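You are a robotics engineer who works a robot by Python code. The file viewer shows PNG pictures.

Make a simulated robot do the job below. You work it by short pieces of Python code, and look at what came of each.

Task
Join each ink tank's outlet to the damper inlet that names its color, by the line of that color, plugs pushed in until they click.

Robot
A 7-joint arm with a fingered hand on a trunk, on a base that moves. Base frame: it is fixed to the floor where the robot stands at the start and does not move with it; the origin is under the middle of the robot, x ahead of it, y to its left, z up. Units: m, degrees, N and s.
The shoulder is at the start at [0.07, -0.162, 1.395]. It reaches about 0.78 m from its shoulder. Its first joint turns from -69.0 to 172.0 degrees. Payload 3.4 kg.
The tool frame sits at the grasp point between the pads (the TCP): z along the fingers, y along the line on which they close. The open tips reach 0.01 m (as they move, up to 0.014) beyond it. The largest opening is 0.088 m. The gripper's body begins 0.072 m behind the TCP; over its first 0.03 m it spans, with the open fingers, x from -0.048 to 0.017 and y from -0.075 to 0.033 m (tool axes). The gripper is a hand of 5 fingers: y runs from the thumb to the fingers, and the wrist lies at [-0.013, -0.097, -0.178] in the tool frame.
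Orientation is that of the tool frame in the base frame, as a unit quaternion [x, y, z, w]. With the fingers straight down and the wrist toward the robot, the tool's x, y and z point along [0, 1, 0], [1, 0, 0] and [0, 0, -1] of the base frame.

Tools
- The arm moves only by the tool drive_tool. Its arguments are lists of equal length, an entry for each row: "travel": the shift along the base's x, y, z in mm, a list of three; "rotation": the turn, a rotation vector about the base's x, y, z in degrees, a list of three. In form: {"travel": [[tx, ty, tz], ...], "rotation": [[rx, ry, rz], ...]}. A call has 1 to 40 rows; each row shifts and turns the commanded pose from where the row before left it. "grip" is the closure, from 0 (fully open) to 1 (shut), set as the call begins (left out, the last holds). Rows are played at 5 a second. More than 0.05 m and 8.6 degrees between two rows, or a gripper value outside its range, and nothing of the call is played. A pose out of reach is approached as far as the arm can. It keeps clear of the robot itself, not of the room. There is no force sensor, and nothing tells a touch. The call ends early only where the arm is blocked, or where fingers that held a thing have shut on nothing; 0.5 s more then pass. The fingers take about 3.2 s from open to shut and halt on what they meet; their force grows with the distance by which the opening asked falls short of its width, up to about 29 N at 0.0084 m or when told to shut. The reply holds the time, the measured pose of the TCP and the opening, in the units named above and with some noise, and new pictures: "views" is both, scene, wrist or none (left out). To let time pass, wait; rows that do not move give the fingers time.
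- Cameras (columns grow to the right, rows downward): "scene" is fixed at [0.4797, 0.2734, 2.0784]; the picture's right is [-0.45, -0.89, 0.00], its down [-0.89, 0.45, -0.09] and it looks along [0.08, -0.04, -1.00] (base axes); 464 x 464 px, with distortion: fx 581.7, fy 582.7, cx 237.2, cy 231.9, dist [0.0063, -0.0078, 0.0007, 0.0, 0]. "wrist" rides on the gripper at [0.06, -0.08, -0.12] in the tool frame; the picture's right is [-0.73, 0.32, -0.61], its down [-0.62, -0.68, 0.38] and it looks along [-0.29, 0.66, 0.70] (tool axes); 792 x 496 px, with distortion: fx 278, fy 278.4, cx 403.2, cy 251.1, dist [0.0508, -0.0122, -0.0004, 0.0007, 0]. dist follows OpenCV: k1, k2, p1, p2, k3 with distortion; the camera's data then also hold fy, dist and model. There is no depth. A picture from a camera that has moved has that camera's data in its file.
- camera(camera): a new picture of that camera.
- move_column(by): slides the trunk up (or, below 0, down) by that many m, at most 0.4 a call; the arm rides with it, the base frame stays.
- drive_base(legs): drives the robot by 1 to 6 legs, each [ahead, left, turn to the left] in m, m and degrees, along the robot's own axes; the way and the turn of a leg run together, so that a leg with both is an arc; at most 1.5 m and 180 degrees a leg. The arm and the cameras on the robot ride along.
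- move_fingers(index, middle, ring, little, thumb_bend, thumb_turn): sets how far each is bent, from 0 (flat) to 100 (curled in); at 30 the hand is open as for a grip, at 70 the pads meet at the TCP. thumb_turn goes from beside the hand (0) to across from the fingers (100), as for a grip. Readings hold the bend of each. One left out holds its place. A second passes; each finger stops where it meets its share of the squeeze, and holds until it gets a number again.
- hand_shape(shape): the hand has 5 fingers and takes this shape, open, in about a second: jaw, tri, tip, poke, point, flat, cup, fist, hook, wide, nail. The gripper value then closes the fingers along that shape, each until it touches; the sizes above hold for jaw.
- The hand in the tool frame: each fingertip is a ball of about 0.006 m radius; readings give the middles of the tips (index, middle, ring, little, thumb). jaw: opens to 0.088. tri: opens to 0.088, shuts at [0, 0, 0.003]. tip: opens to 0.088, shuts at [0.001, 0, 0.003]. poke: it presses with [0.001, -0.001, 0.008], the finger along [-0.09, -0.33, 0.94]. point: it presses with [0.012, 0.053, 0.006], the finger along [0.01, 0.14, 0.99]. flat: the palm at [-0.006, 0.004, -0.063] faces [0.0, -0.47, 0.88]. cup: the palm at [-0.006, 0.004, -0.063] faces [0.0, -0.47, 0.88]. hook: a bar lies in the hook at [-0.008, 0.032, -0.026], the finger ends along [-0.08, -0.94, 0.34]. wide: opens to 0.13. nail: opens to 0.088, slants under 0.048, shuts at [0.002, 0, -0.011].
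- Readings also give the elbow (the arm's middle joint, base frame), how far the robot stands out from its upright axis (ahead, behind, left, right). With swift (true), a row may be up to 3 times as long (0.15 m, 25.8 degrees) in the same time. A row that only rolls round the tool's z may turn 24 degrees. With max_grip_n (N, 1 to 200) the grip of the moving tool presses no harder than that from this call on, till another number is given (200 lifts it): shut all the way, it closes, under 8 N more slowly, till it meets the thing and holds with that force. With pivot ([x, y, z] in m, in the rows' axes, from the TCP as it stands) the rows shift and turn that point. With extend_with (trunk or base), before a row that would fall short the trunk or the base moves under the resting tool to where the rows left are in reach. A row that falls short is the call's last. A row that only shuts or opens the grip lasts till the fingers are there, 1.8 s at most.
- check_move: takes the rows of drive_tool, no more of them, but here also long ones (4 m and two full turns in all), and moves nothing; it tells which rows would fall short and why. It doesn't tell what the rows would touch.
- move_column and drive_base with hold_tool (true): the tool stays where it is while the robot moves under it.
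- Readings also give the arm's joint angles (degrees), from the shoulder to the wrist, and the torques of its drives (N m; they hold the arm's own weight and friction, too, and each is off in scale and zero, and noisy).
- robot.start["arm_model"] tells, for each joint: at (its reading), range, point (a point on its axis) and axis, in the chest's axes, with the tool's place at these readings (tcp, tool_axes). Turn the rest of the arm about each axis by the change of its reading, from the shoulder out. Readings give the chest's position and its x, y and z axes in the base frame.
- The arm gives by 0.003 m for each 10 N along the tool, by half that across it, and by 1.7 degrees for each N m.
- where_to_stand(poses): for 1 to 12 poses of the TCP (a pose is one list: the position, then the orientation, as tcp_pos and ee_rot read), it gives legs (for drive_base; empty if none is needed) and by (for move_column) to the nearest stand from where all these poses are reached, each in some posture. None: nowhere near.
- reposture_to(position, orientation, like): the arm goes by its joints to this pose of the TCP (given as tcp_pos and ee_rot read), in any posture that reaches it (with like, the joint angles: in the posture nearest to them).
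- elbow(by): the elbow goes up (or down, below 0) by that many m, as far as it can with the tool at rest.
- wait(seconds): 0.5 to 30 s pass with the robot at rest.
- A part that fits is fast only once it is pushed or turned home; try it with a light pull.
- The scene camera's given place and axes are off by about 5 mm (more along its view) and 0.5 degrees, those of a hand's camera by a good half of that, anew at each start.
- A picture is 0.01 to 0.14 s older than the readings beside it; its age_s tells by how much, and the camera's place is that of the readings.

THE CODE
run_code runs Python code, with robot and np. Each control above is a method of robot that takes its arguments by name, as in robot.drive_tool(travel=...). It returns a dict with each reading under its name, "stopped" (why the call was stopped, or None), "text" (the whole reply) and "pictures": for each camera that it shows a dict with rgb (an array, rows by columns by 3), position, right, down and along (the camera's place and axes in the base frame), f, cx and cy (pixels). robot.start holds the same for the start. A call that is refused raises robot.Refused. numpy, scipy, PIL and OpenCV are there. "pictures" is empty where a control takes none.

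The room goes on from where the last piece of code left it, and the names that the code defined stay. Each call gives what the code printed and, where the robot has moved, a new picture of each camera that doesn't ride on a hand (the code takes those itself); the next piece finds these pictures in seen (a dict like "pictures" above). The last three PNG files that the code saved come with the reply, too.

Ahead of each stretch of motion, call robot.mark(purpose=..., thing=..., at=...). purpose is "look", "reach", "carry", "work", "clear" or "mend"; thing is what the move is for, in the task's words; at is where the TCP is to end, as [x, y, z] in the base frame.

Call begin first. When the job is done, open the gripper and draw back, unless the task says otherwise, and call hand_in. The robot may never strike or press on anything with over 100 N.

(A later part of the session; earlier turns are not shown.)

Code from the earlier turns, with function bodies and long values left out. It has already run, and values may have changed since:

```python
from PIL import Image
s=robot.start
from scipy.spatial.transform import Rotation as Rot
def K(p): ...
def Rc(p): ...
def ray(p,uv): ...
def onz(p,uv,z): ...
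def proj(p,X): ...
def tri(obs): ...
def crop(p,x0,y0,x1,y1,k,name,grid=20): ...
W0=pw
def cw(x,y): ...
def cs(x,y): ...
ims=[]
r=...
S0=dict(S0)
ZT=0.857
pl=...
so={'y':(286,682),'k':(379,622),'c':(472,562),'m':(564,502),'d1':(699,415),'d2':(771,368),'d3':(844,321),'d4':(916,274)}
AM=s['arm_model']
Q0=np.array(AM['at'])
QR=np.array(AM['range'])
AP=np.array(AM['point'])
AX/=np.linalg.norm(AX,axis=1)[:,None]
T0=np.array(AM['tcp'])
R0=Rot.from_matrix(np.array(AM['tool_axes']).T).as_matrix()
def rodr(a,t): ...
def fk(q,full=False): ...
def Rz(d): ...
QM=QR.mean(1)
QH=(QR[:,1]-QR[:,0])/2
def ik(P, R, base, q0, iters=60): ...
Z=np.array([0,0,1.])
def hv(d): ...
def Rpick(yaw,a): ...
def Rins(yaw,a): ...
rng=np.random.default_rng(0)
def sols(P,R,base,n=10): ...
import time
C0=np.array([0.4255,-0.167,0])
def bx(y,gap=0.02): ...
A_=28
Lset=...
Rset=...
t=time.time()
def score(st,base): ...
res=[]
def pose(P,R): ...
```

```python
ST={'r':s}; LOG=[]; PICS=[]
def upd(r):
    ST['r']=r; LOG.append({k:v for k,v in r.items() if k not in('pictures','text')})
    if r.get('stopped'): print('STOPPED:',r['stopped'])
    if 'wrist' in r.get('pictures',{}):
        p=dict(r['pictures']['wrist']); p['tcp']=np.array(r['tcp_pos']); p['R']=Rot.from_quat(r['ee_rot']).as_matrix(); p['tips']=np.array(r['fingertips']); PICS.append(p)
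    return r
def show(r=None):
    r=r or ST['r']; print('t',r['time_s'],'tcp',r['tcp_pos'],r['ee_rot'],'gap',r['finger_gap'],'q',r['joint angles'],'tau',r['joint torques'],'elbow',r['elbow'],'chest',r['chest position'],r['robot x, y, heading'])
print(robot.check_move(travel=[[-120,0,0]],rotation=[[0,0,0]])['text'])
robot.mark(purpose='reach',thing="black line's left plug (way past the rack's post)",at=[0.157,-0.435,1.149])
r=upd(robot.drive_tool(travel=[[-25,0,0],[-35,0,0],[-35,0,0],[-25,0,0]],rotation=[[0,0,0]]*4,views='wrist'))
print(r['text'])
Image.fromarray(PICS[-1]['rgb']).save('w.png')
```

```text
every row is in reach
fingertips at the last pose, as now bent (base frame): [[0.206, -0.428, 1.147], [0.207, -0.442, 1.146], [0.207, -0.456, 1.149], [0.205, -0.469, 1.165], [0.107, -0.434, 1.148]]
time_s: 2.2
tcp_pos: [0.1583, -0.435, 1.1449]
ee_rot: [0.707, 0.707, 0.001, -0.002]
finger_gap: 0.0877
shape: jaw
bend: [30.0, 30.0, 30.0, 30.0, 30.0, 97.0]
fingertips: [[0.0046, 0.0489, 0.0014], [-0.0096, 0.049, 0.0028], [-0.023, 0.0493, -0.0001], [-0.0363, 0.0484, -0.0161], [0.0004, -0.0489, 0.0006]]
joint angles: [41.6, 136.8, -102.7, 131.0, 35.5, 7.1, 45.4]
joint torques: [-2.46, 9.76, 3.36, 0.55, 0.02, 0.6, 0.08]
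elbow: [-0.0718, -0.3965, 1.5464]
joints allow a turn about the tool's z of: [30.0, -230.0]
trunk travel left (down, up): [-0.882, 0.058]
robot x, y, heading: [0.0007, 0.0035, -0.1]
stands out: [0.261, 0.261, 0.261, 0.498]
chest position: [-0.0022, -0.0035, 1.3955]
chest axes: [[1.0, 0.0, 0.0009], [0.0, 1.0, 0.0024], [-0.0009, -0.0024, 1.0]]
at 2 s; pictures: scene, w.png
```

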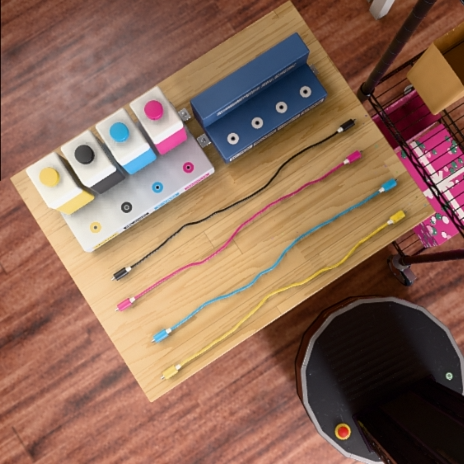

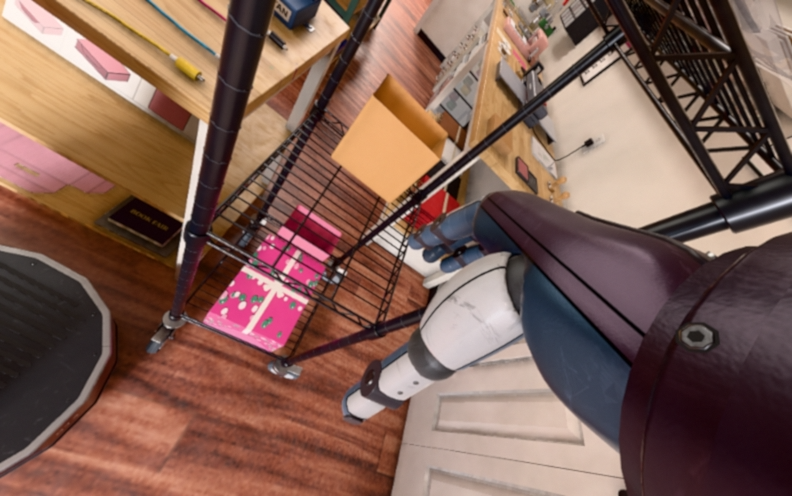

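```python
robot.mark(purpose='reach',thing="black line's left plug (drive to the stand at the tanks)",at=[0.31,0.02,1.145])
r=upd(robot.drive_base(legs=[[0.015,0.30,0],[0.065,0.105,12]]))
print(r['text'])
def snap(n=1):
    ims=[]
    for i in range(n):
        p=dict(robot.camera(camera='wrist')['pictures']['wrist']); ims.append(p['rgb'].astype(float))
    p['rgb']=np.mean(ims,0).round().astype(np.uint8)
    r=ST['r']; p['tcp']=np.array(r['tcp_pos']); p['R']=Rot.from_quat(r['ee_rot']).as_matrix(); p['tips']=np.array(r['fingertips']); PICS.append(p); return p
def scene(n=4):
    ims=[]
    for i in range(n):
        p=dict(robot.camera(camera='scene')['pictures']['scene']); ims.append(p['rgb'].astype(float))
    p['rgb']=np.mean(ims,0).round().astype(np.uint8); return p
def big(p,name='w.png',k=2): Image.fromarray(p['rgb']).resize((p['rgb'].shape[1]*k,p['rgb'].shape[0]*k),Image.LANCZOS).save(name)
p=snap(3); big(p)
for p in PICS: print(p['R'].T@(p['position']-p['tcp']),p['R'].T@p['along'],p['R'].T@p['right'])
```

```text
time_s: 5.6
tcp_pos: [0.3134, 0.0246, 1.1453]
ee_rot: [0.63, 0.777, 0.001, 0.0]
finger_gap: 0.0877
shape: jaw
bend: [30.0, 30.0, 30.0, 30.0, 30.0, 97.0]
fingertips: [[0.0046, 0.0489, 0.0014], [-0.0096, 0.049, 0.0028], [-0.023, 0.0493, -0.0001], [-0.0363, 0.0484, -0.0161], [0.0004, -0.0489, 0.0006]]
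joint angles: [41.6, 136.9, -102.6, 131.1, 35.5, 7.0, 45.4]
joint torques: [-2.44, 8.78, 2.81, -0.1, -0.02, 0.55, 0.07]
elbow: [0.0783, 0.0124, 1.5459]
trunk travel left (down, up): [-0.882, 0.058]
robot x, y, heading: [0.0701, 0.4164, 11.9]
stands out: [0.261, 0.261, 0.261, 0.496]
chest position: [0.0691, 0.4133, 1.3964]
chest axes: [[0.9783, 0.2071, 0.0001], [-0.2071, 0.9783, 0.001], [0.0001, -0.001, 1.0]]
[ 0.0605 -0.0811 -0.1211] [-0.2907  0.6585  0.6942] [-0.7246  0.3223 -0.6091]
[ 0.0605 -0.0789 -0.1215] [-0.2895  0.6557  0.6974] [-0.7265  0.3239 -0.606 ]
at 6 s; pictures: scene, w.png
```

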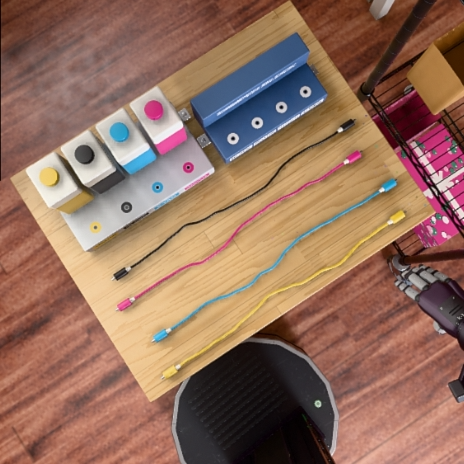

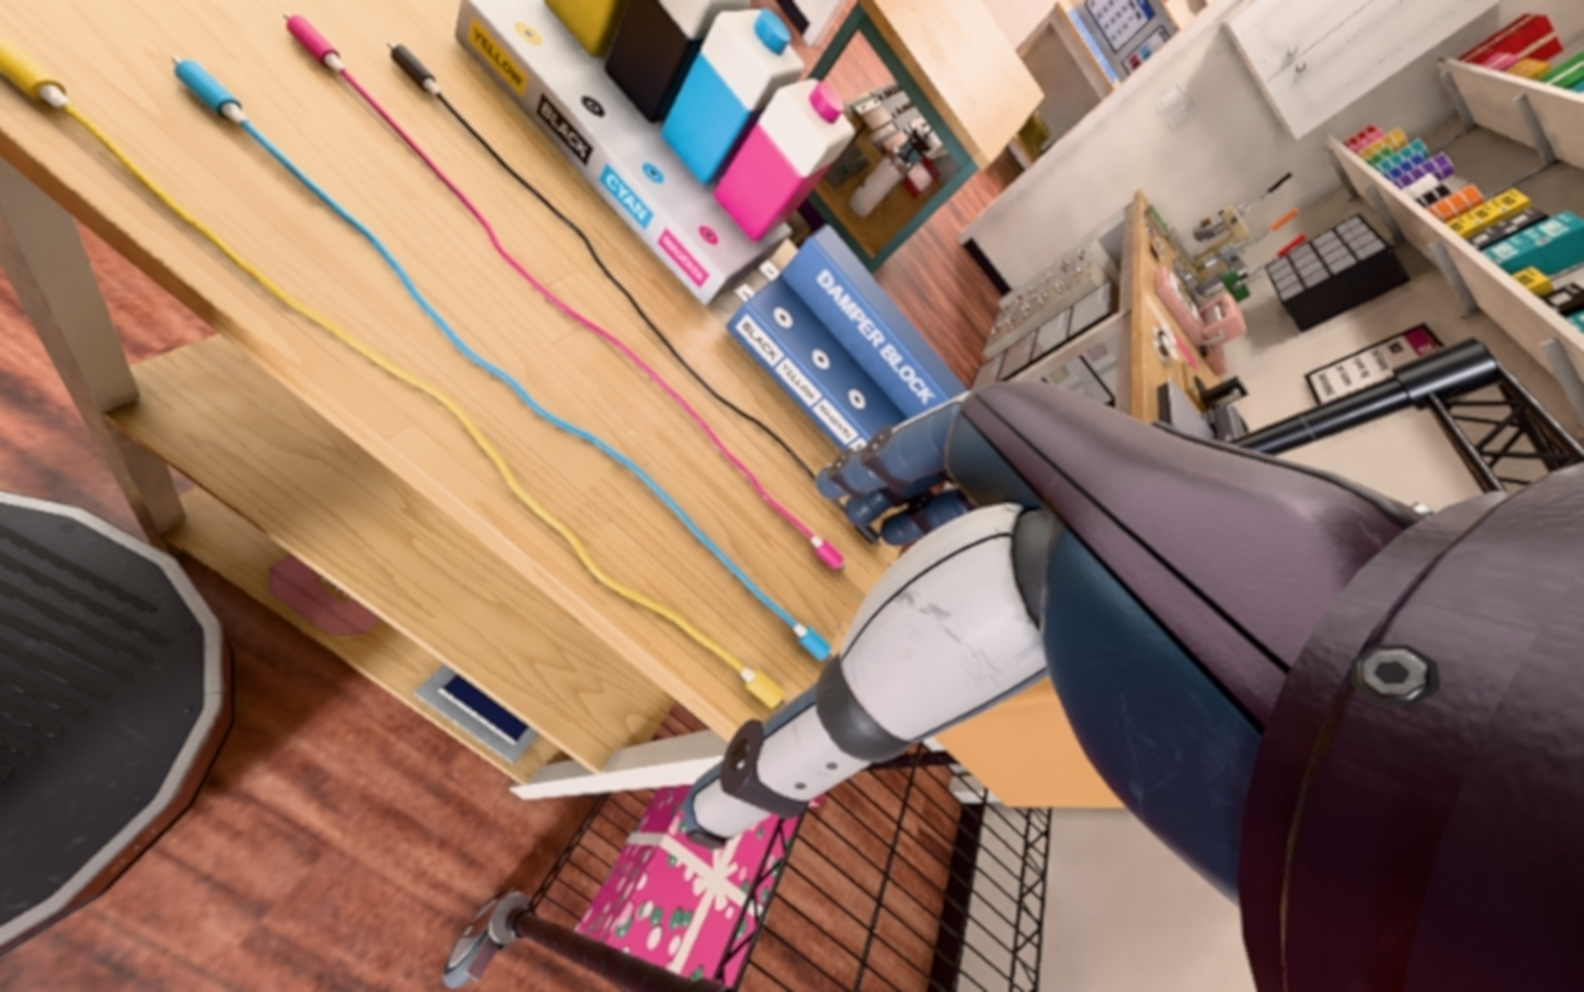

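```python
print(W0['position'],PICS[0]['position'],W0['along'],PICS[0]['along'])
R_=Rot.from_quat(s['ee_rot']).as_matrix(); print(R_.T@(W0['position']-np.array(s['tcp_pos'])))
for i in range(3):
    p=robot.camera(camera='wrist')['pictures']['wrist']; print(p['position'],p['along'])
for r in [s]+LOG:
    P,R=fk(r['joint angles']); B=np.array(r['chest axes']).T; print(B@P+r['chest position']-np.array(r['tcp_pos']), np.degrees(Rot.from_matrix(B@R@Rot.from_quat(r['ee_rot']).as_matrix().T).as_rotvec()))
W1=PICS[-1]; S1=scene(8)
crop(W1,180,0,460,240,5,'a.png'); crop(S1,364,240,464,420,7,'b.png')
```

```text
[ 0.1983 -0.3745  1.2692] [ 0.0774 -0.375   1.2664] [ 0.6574 -0.2895 -0.6957] [ 0.6575 -0.2877 -0.6964]
[ 0.0609 -0.0788 -0.1198]
[0.2235 0.0673 1.2668] [ 0.7022 -0.1466 -0.6967]
[0.2235 0.0673 1.2668] [ 0.7022 -0.1466 -0.6967]
[0.2235 0.0673 1.2668] [ 0.7022 -0.1466 -0.6967]
[-0.0001  0.0032  0.0006] [-0.3375 -0.0233  0.0074]
[-0.0018  0.0032  0.0021] [-0.2598 -0.1084  0.0615]
[-0.0003  0.0022  0.0036] [-0.2799  0.036   0.084 ]
at 6 s; pictures: a.png, b.png
```

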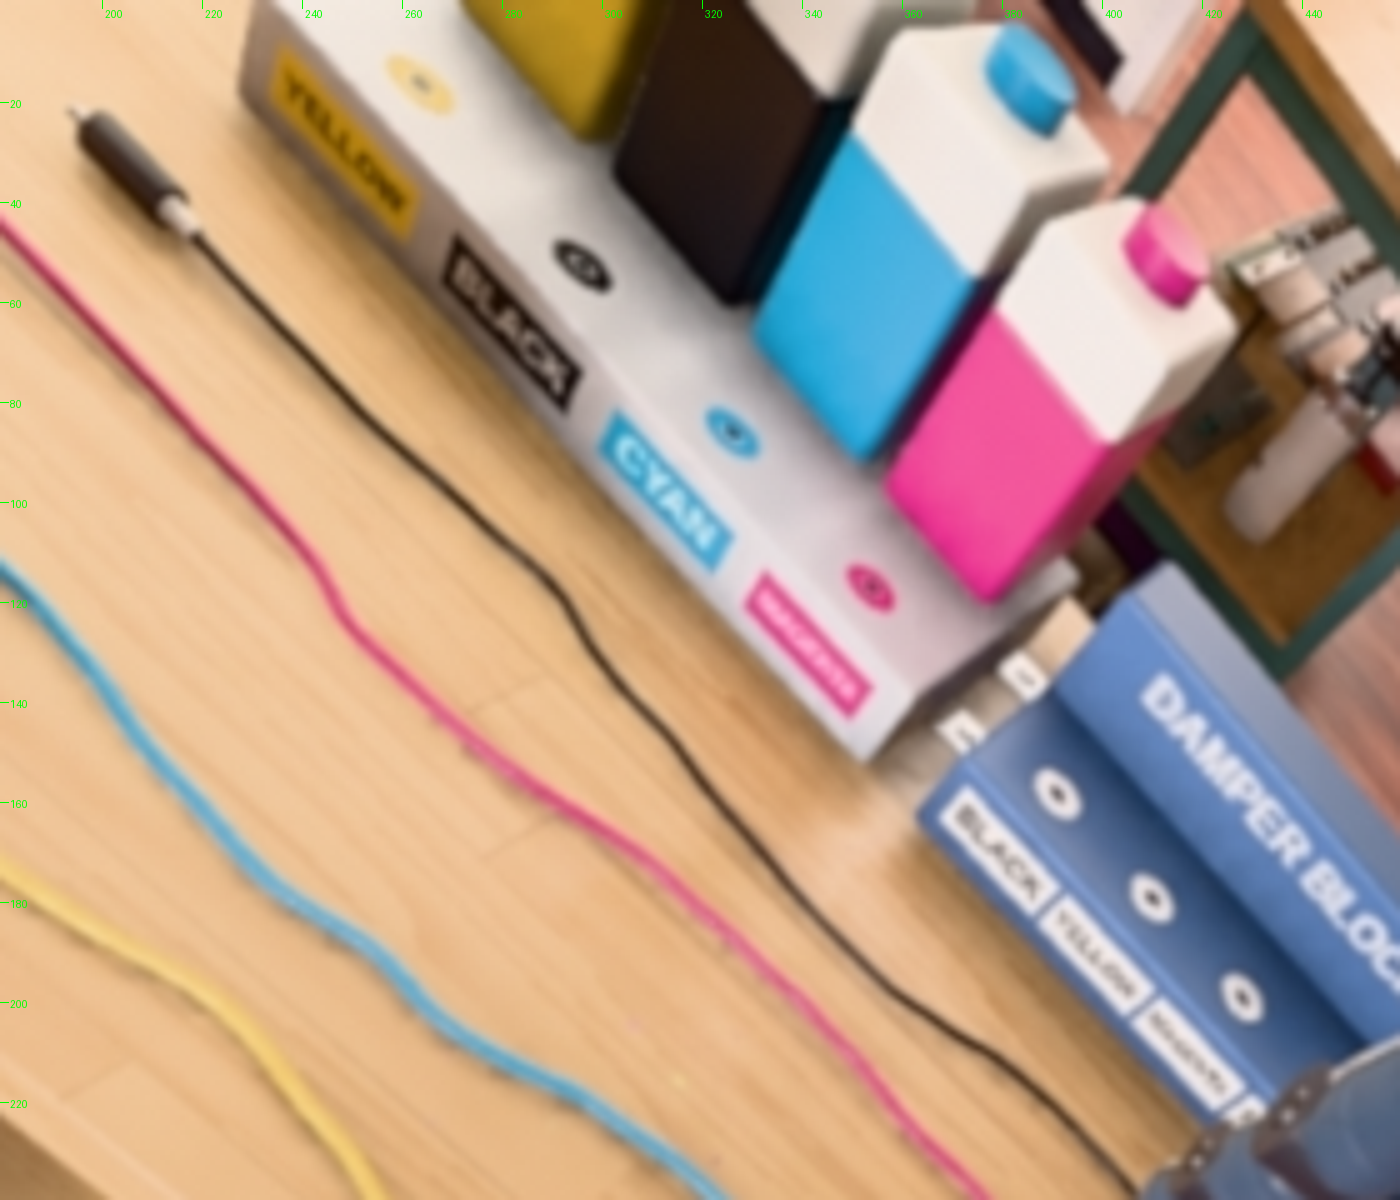

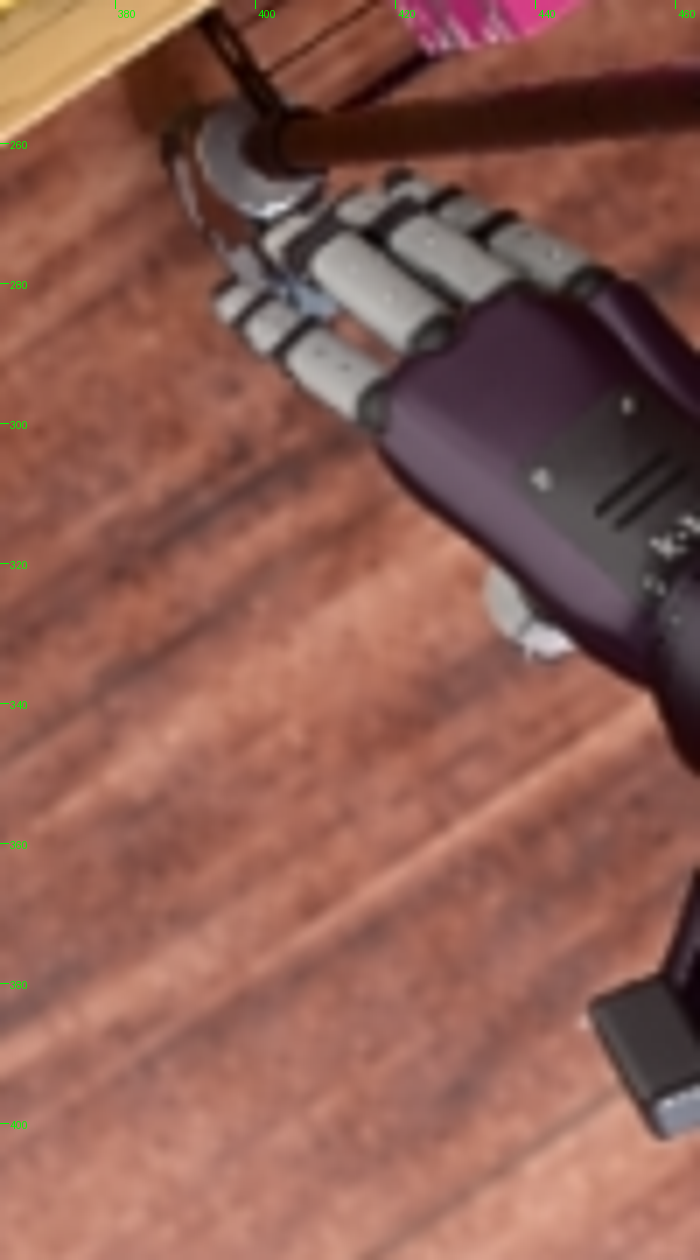

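```python
def c1(x,y): return (180+x/5-.5,y/5-.5)
def ca(x,y): return (10+x/6-.5,70+y/6-.5)
def cb(x,y): return (170+x/7-.5,20+y/7-.5)
SPX={'y':ca(513,944),'k':ca(699,824),'c':ca(885,705),'m':ca(1070,585),'d1':cb(441,830),'d2':cb(610,720),'d3':cb(780,611),'d4':cb(948,502)}
W1PX={'y':c1(421,85),'k':c1(582,266),'c':c1(732,432),'m':c1(870,587),'d1':c1(1057,794),'d2':c1(1151,898),'d3':c1(1242,998)}
for n in W1PX: print(n,*tri([(W1,W1PX[n]),(S0,SPX[n])]))
for n,a,b in [('tankbase corner top',c1(915,697),ca(1220,585)),('tankbase corner bot',c1(865,763),ca(1227,607)),('damper corner top',c1(957,760),cb(390,975)),('damper bot',c1(916,815),cb(398,1005)),('dwall top',c1(1130,598),cb(232,700)),('dwall bot',c1(1052,690),cb(243,752)),('mtank bot',c1(990,605),ca(1063,415)),('mcap',c1(1180,245),ca(861,237)),('kcollar',c1(180,217),ca(708,1196))]:
    print(n,*tri([(W1,a),(S0,b)]))
print(proj(S1,W1['position']))
for uv in [(448,383),(459,402),(461,378)]: print(W1['R'].T@(onz(S1,uv,W1['position'][2]+.01)-W1['tcp']))
```

```text
y [0.7091 0.4802 0.9064] [0.0002, 0.0002]
k [0.718  0.4065 0.9051] [0.0003, 0.0003]
c [0.7265 0.3321 0.905 ] [0.0006, 0.0006]
m [0.7356 0.2577 0.9036] [0.0006, 0.0006]
d1 [0.7488 0.1482 0.9023] [0.0013, 0.0013]
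d2 [0.756  0.0886 0.9015] [0.0015, 0.0015]
d3 [0.7628 0.0283 0.901 ] [0.0019, 0.0019]
tankbase corner top [0.7132 0.2111 0.9024] [0.0015, 0.0015]
tankbase corner bot [0.7133 0.2107 0.8596] [0.0009, 0.0009]
damper corner top [0.7178 0.1817 0.8958] [0.0, 0.0]
damper bot [0.7156 0.1804 0.8613] [0.0005, 0.0005]
dwall top [0.7952 0.189  0.9609] [0.0024, 0.0024]
dwall bot [0.7961 0.1891 0.9026] [0.0021, 0.0021]
mtank bot [0.7888 0.232  0.909 ] [0.0027, 0.0027]
mcap [0.8285 0.2669 1.0485] [0.0028, 0.0028]
kcollar [0.6069 0.4642 0.8698] [0.0003, 0.0003]
[[455.8933 383.0306]]
[ 0.0706 -0.0686 -0.1315]
[ 0.0753 -0.0969 -0.1316]
[ 0.0526 -0.0745 -0.1315]
at 6 s; pictures: none, as the robot has not moved
```

```python
robot.mark(purpose='reach',thing="black line's left plug",at=[0.605,0.48,0.87])
r=upd(robot.hand_shape(shape='tip')); print(r['text'])
p=snap(2); big(p); print(p['position'])
```

```text
time_s: 6.5
tcp_pos: [0.3119, 0.0234, 1.146]
ee_rot: [0.63, 0.777, 0.002, 0.0]
finger_gap: 0.0859
shape: tip
bend: [31.0, 90.0, 92.0, 92.0, 33.0, 97.0]
fingertips: [[0.0002, 0.0481, 0.0018], [-0.0077, -0.0023, -0.0356], [-0.0209, -0.0063, -0.0434], [-0.0311, -0.007, -0.047], [0.0004, -0.0489, 0.0006]]
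joint angles: [41.6, 136.8, -102.6, 131.1, 35.5, 7.0, 45.5]
joint torques: [-2.27, 9.16, 3.1, 0.53, 0.02, 0.44, 0.04]
elbow: [0.0783, 0.0124, 1.5459]
trunk travel left (down, up): [-0.882, 0.058]
robot x, y, heading: [0.0702, 0.4164, 11.8]
stands out: [0.261, 0.261, 0.261, 0.498]
chest position: [0.0676, 0.4101, 1.3953]
chest axes: [[0.9783, 0.207, 0.001], [-0.207, 0.9783, 0.0024], [-0.0005, -0.0026, 1.0]]
[0.2224 0.064  1.2669]
at 7 s; pictures: scene, w.png
```

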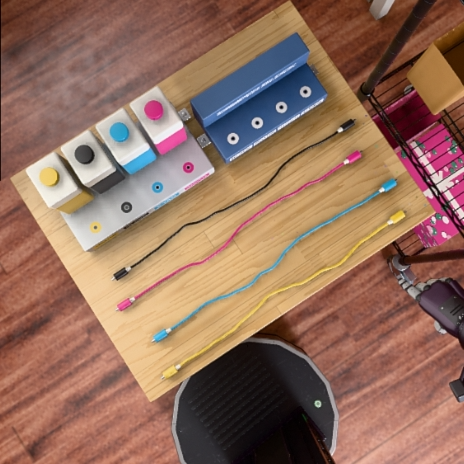

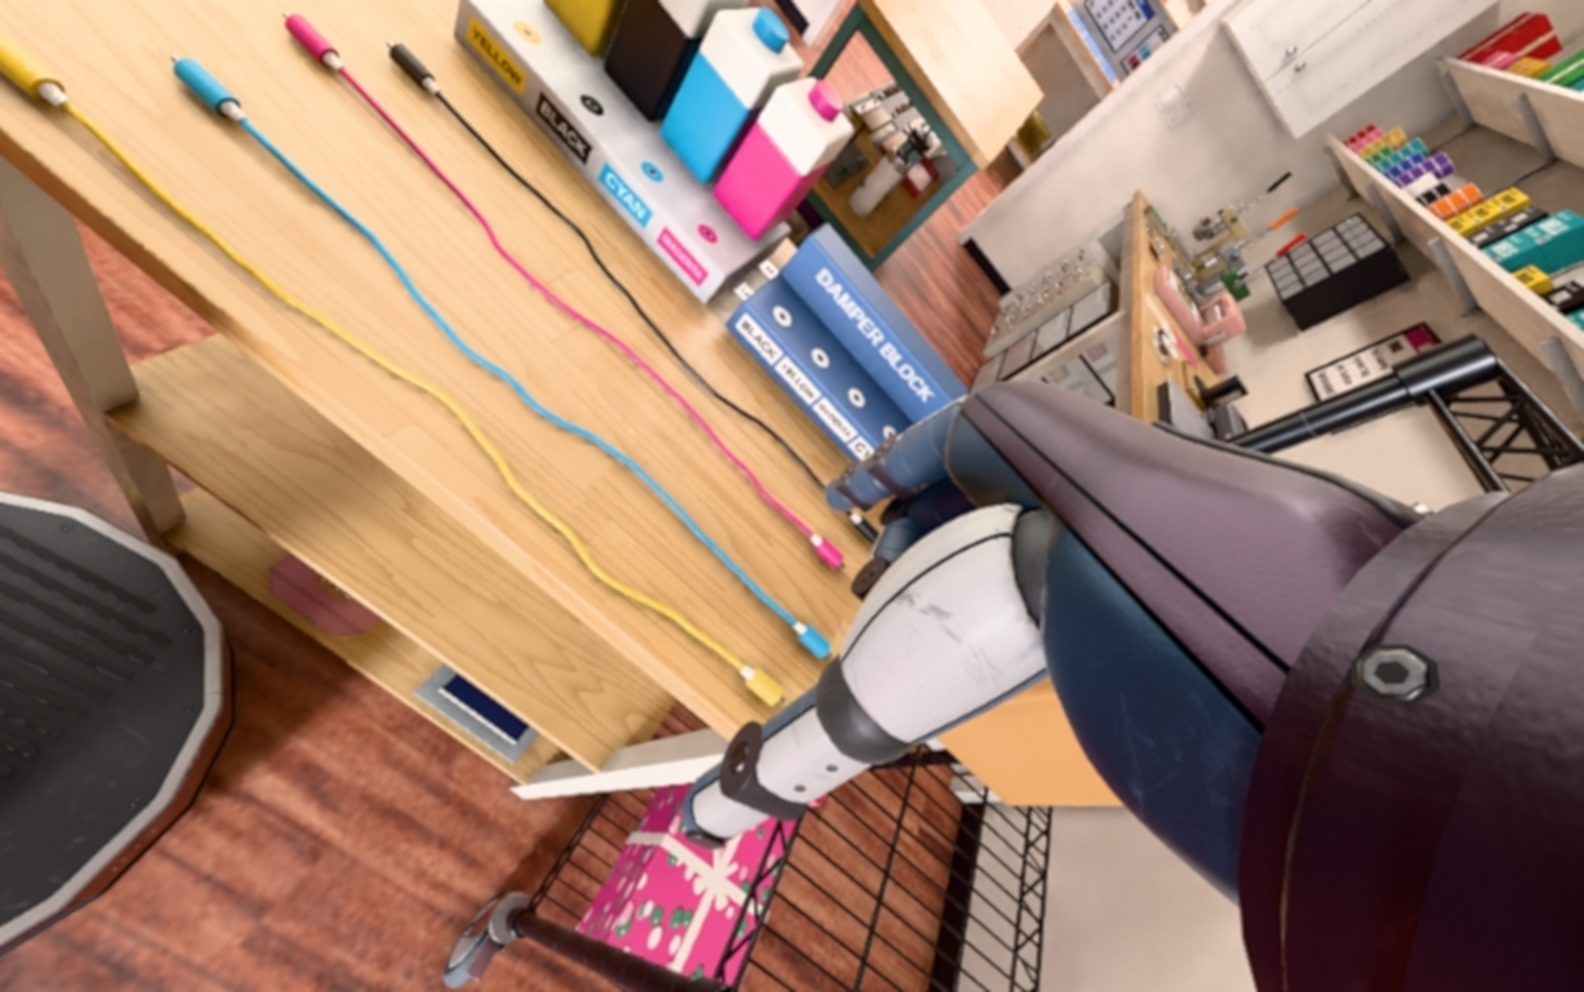

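```python
from scipy.spatial.transform import Slerp, RotationSpline
from scipy.interpolate import CubicSpline, PchipInterpolator
TC=np.array([0.06,-0.08,-0.12])
W0=dict(W0); W0['tcp']=np.array(s['tcp_pos']); W0['R']=Rot.from_quat(s['ee_rot']).as_matrix()
def nomRCT():
    return Rot.from_matrix([p['R'].T@Rc(p) for p in PICS+[W0]]).mean().as_matrix()
RCT=nomRCT()
def toolpose(p):
    R=Rot.from_matrix(Rc(p)).as_matrix()@RCT.T; return np.array(p['position'])-R@TC,R
def now(): return toolpose(robot.camera(camera='wrist')['pictures']['wrist'])
def rows(P0,R0_,wps,step=0.04,astep=7.5,ease=True):
    Ps=[np.array(P0,float)]+[np.array(w[0],float) for w in wps]; Rs=[R0_]+[w[1] for w in wps]
    L=[0]
    for i in range(len(wps)):
        L.append(L[-1]+max(np.linalg.norm(Ps[i+1]-Ps[i])/step,np.degrees(Rot.from_matrix(Rs[i+1]@Rs[i].T).magnitude())/astep,1e-3))
    L=np.array(L); fP=PchipInterpolator(L,np.array(Ps)); fR=Slerp(L,Rot.from_matrix(Rs))
    n=max(1,int(np.ceil(L[-1])))
    while True:
        w=np.ones(n)
        if ease and n>=4: w[0]=w[-1]=.45; w[1]=w[-2]=.85
        u=np.r_[0,np.cumsum(w)]/w.sum()*L[-1]; u[-1]=L[-1]
        P=fP(u);R=fR(u); tr=np.diff(P,axis=0)*1000; ro=np.degrees((R[1:]*R[:-1].inv()).as_rotvec())
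        if np.linalg.norm(tr,axis=1).max()<=min(49,step*1150) and np.linalg.norm(ro,axis=1).max()<=min(8.5,astep*1.12): break
        n+=1
    return tr.tolist(),ro.tolist()
def chk(wps,start=None):
    P,R=start or now(); tr=[];ro=[]
    for w in wps:
        tr.append(((np.array(w[0])-P)*1000).tolist()); ro.append(np.degrees(Rot.from_matrix(w[1]@R.T).as_rotvec()).tolist()); P,R=np.array(w[0]),w[1]
    c=robot.check_move(travel=tr,rotation=ro); print(c['text']); return c
def go(wps,step=0.04,astep=7.5,**kw):
    P,R=now(); tr,ro=rows(P,R,wps,step,astep)
    r=upd(robot.drive_tool(travel=tr,rotation=ro,**kw)); p=snap(3); P,R=toolpose(p)
    print(len(tr),'rows; err mm',((P-wps[-1][0])*1000).round(1),'deg',np.degrees(Rot.from_matrix(R@wps[-1][1].T).as_rotvec()).round(2)); show(); return p
A_=35
print(now())
c=chk([([.50,.30,1.03],Rpick(98,20)),([.605,.455,.93],Rpick(95,A_)),([.605,.48,.87],Rpick(95,A_)),([.60,.46,.95],Rpick(95,A_)),([.71,.406,.96],Rins(-15,A_)),([.715,.406,.925],Rins(-15,A_)),([.73,.258,.925],Rins(-15,A_)),([.705,.48,.925],Rins(-15,A_))])
print(c.keys())
```

```text
(array([0.3129, 0.0224, 1.1466]), array([[-0.2077,  0.9782, -0.0015],
       [ 0.9782,  0.2077,  0.0041],
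       [ 0.0043, -0.0006, -1.    ]]))
would fall short: row 6, 7, 8 (row 6: the arm is stretched; short by 0.01 m and 0.0 degrees; the last pose is in reach with the trunk moved by -0.1 m; with extend_with the robot looks for a place from which the rows are in reach)
fingertips at the last pose, as now bent (base frame): [[0.719, 0.526, 0.925], [0.67, 0.487, 0.933], [0.661, 0.486, 0.946], [0.657, 0.485, 0.956], [0.693, 0.432, 0.925]]
dict_keys(['stopped', 'text', 'would fall short', 'fingertips at the last pose, as now bent (base frame)', 'pictures'])
at 7 s; pictures: scene
```

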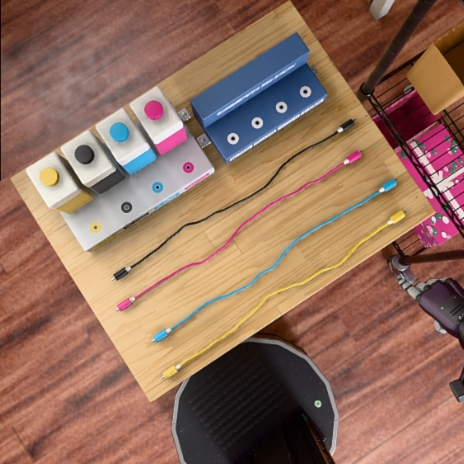

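```python
Lset=[('kL',[.605,.482,.87],Rpick(97,A_)),('mL',[.545,.504,.87],Rpick(97,A_)),('cL',[.454,.463,.87],Rpick(97,A_)),('yL',[.378,.479,.87],Rpick(97,A_)),('Sy',[.709,.48,.92],Rins(-10,A_)),('Sm',[.735,.259,.92],Rins(-10,A_))]
for z in (1.28,1.305,1.33): print(z,score(Lset,(.069,.413,11.9,z)))
robot.mark(purpose='reach',thing="black line's left plug",at=[0.60,0.45,0.93])
r=upd(robot.move_column(by=-0.09)); show()
c=chk([([.53,.27,1.0],Rpick(97,22)),([.605,.455,.93],Rpick(95,A_)),([.605,.48,.87],Rpick(95,A_)),([.60,.46,.95],Rpick(95,A_)),([.71,.406,.96],Rins(-15,A_)),([.715,.406,.925],Rins(-15,A_)),([.73,.258,.925],Rins(-15,A_)),([.705,.48,.925],Rins(-15,A_))])
p=snap(3)
p=go([([.53,.27,1.0],Rpick(97,22))],grip=0.45); big(p)
print(ST['r']['fingertips'],ST['r']['bend'])
```

```text
1.28 [50, 42, 25, 17, 35, 53]
1.305 [55, 46, 31, 22, 33, 47]
1.33 [55, 50, 36, 28, 34, 33]
t 8.2 tcp [0.3121, 0.0237, 1.057] [0.63, 0.777, 0.001, -0.001] gap 0.0859 q [41.5, 137.0, -102.5, 131.1, 34.9, 7.1, 46.2] tau [-1.81, 9.02, 2.86, -0.12, 0.02, 0.4, 0.02] elbow [0.0787, 0.0182, 1.4556] chest [0.0687, 0.4127, 1.3053] [0.0702, 0.4164, 11.8]
every row is in reach
fingertips at the last pose, as now bent (base frame): [[0.719, 0.526, 0.924], [0.667, 0.488, 0.932], [0.659, 0.487, 0.945], [0.653, 0.487, 0.954], [0.693, 0.432, 0.925]]
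9 rows; err mm [ 2.3  1.3 -0.7] deg [ 0.07 -0.04 -0.07]
t 11.0 tcp [0.5314, 0.2704, 0.9999] [0.65, 0.735, 0.127, -0.144] gap 0.0482 q [63.5, 80.6, -94.2, 123.7, 35.5, -32.9, 82.2] tau [4.9, 5.94, 4.74, 2.65, -0.25, 0.59, 0.05] elbow [0.3018, -0.0089, 1.2698] chest [0.0688, 0.4124, 1.3051] [0.0702, 0.4164, 11.9]
[[-0.0005, 0.0299, 0.0027], [-0.0077, -0.0028, -0.0388], [-0.0213, -0.0065, -0.0469], [-0.0309, -0.0067, -0.052], [0.0007, -0.0312, 0.0028]] [48.0, 93.0, 95.0, 97.0, 47.0, 100.0]
at 11 s; pictures: scene, w.png
```

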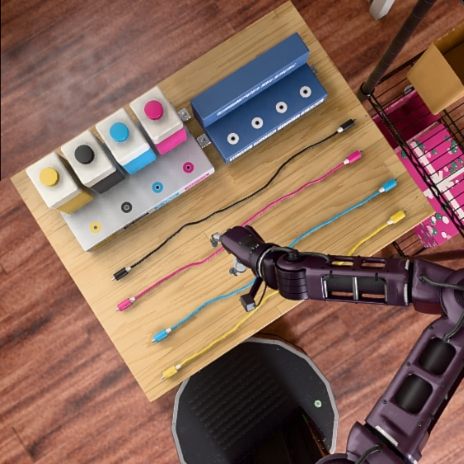

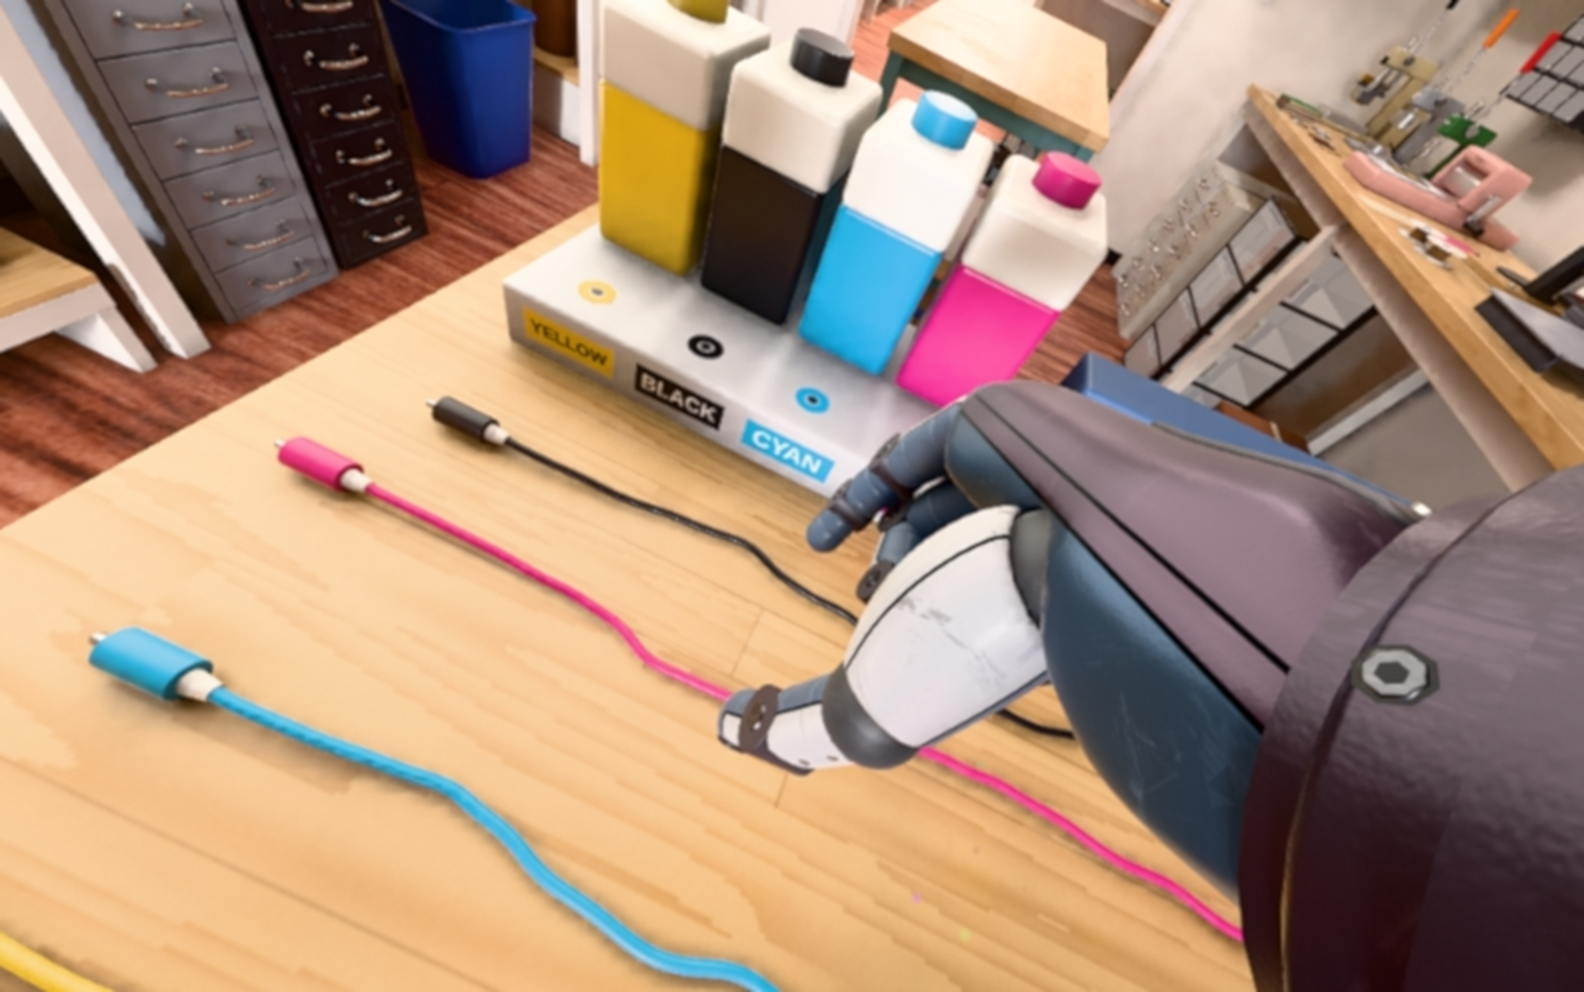

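```python
W2=p
def cc(x,y): return (100+x/10-.5,255+y/10-.5)
SL={'k':(cc(118,247),cc(283,141)),'m':(cc(160,552),cc(322,448)),'c':(cc(522,862),cc(686,758)),'y':(cc(615,1232),cc(783,1120))}
for n,(a,b) in SL.items():
    a=onz(S0,a,.866);b=onz(S0,b,.866);d=a-b;print(n,a,b,np.linalg.norm(d),np.degrees(np.arctan2(d[1],d[0])))
p=go([([.605,.476,.905],Rpick(95,A_))],grip=0.58); big(p); W3=p
print(ST['r']['fingertips'],ST['r']['bend'])
crop(p,280,200,480,400,6,'a.png')
```

```text
k [0.6032 0.504  0.866 ] [0.6076 0.4639 0.866 ] 0.040355859597564714 96.24786929268095
m [0.5427 0.5233 0.866 ] [0.5469 0.4841 0.866 ] 0.039385951476991296 96.08991554332843
c [0.4524 0.484  0.866 ] [0.4562 0.4446 0.866 ] 0.0396037697632161 95.54775588680324
y [0.3767 0.4996 0.866 ] [0.3815 0.459  0.866 ] 0.04088985546784791 96.68508687915885
7 rows; err mm [-1.3 -0.6 -1.4] deg [0.09 0.19 0.37]
t 13.0 tcp [0.6044, 0.4753, 0.9026] [0.642, 0.705, 0.201, -0.223] gap 0.0347 q [52.4, 39.3, -88.3, 90.3, 17.8, -29.3, 104.5] tau [8.91, 3.65, 5.17, 3.63, -0.31, 0.42, 0.07] elbow [0.4041, 0.1429, 1.1522] chest [0.0691, 0.4126, 1.306] [0.0702, 0.4164, 11.8]
[[0.0001, 0.0244, 0.0039], [-0.0071, -0.0027, -0.0387], [-0.0212, -0.0054, -0.0463], [-0.0309, -0.0067, -0.052], [0.0004, -0.0244, 0.0033]] [53.0, 93.0, 95.0, 97.0, 54.0, 100.0]
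at 13 s; pictures: scene, w.png, a.png
```

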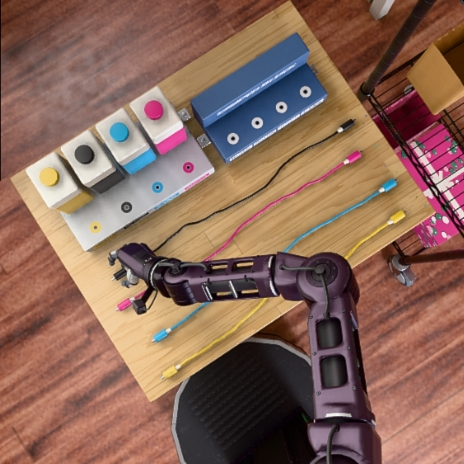

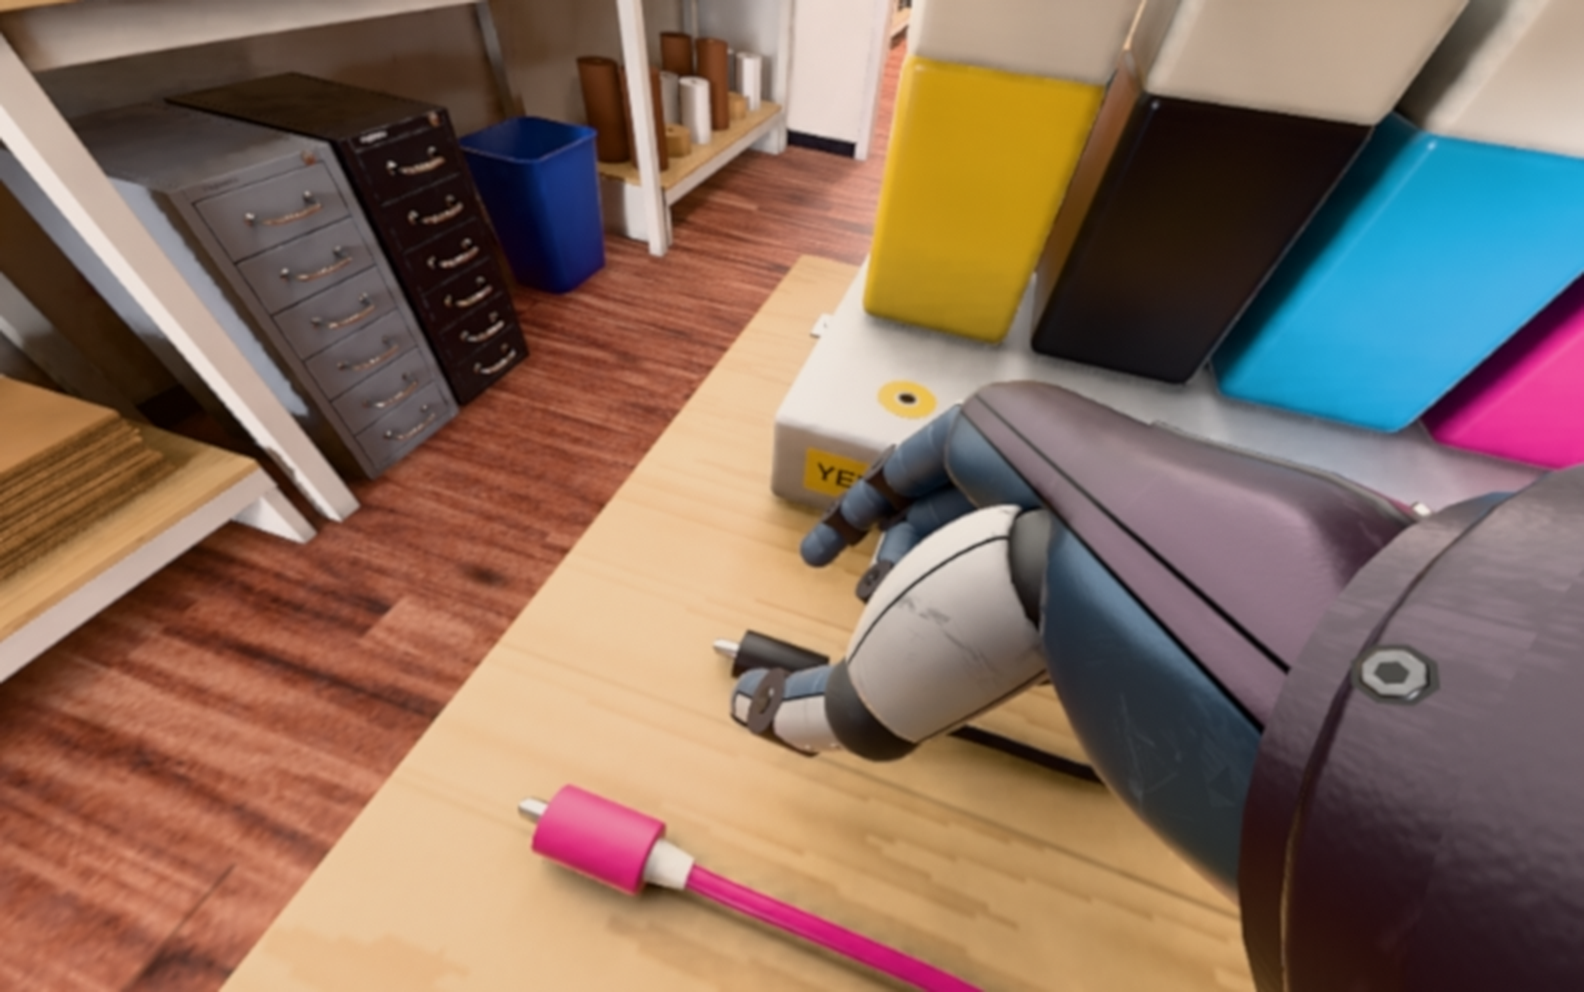

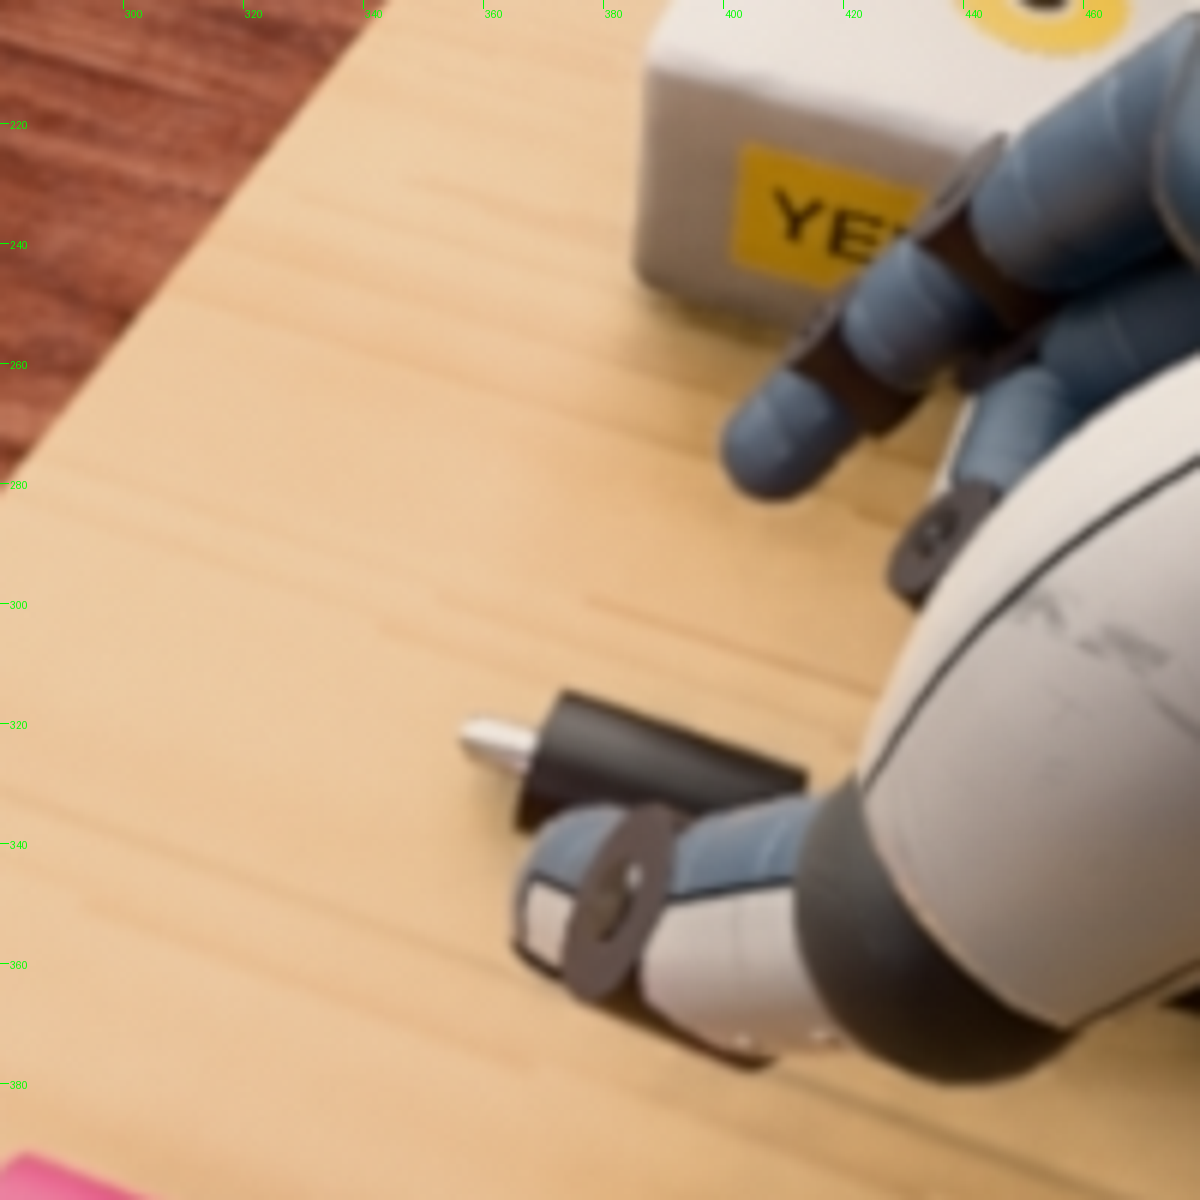

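```python
crop(W3,250,380,370,460,10,'a.png',10); crop(W2,130,120,430,260,5,'b.png'); crop(W2,30,290,130,370,10,'c.png',10)
for p in (W1,W2,W3):
    P,R=toolpose(p); print(proj(p,P+p['tips'][[0,4]]@R.T))
```

```text
[[415.3787 240.8941]
 [357.0046 395.1369]]
[[410.9255 266.7266]
 [370.3444 356.6771]]
[[406.3356 273.1963]
 [375.8058 344.2861]]
at 13 s; pictures: a.png, b.png, c.png
```

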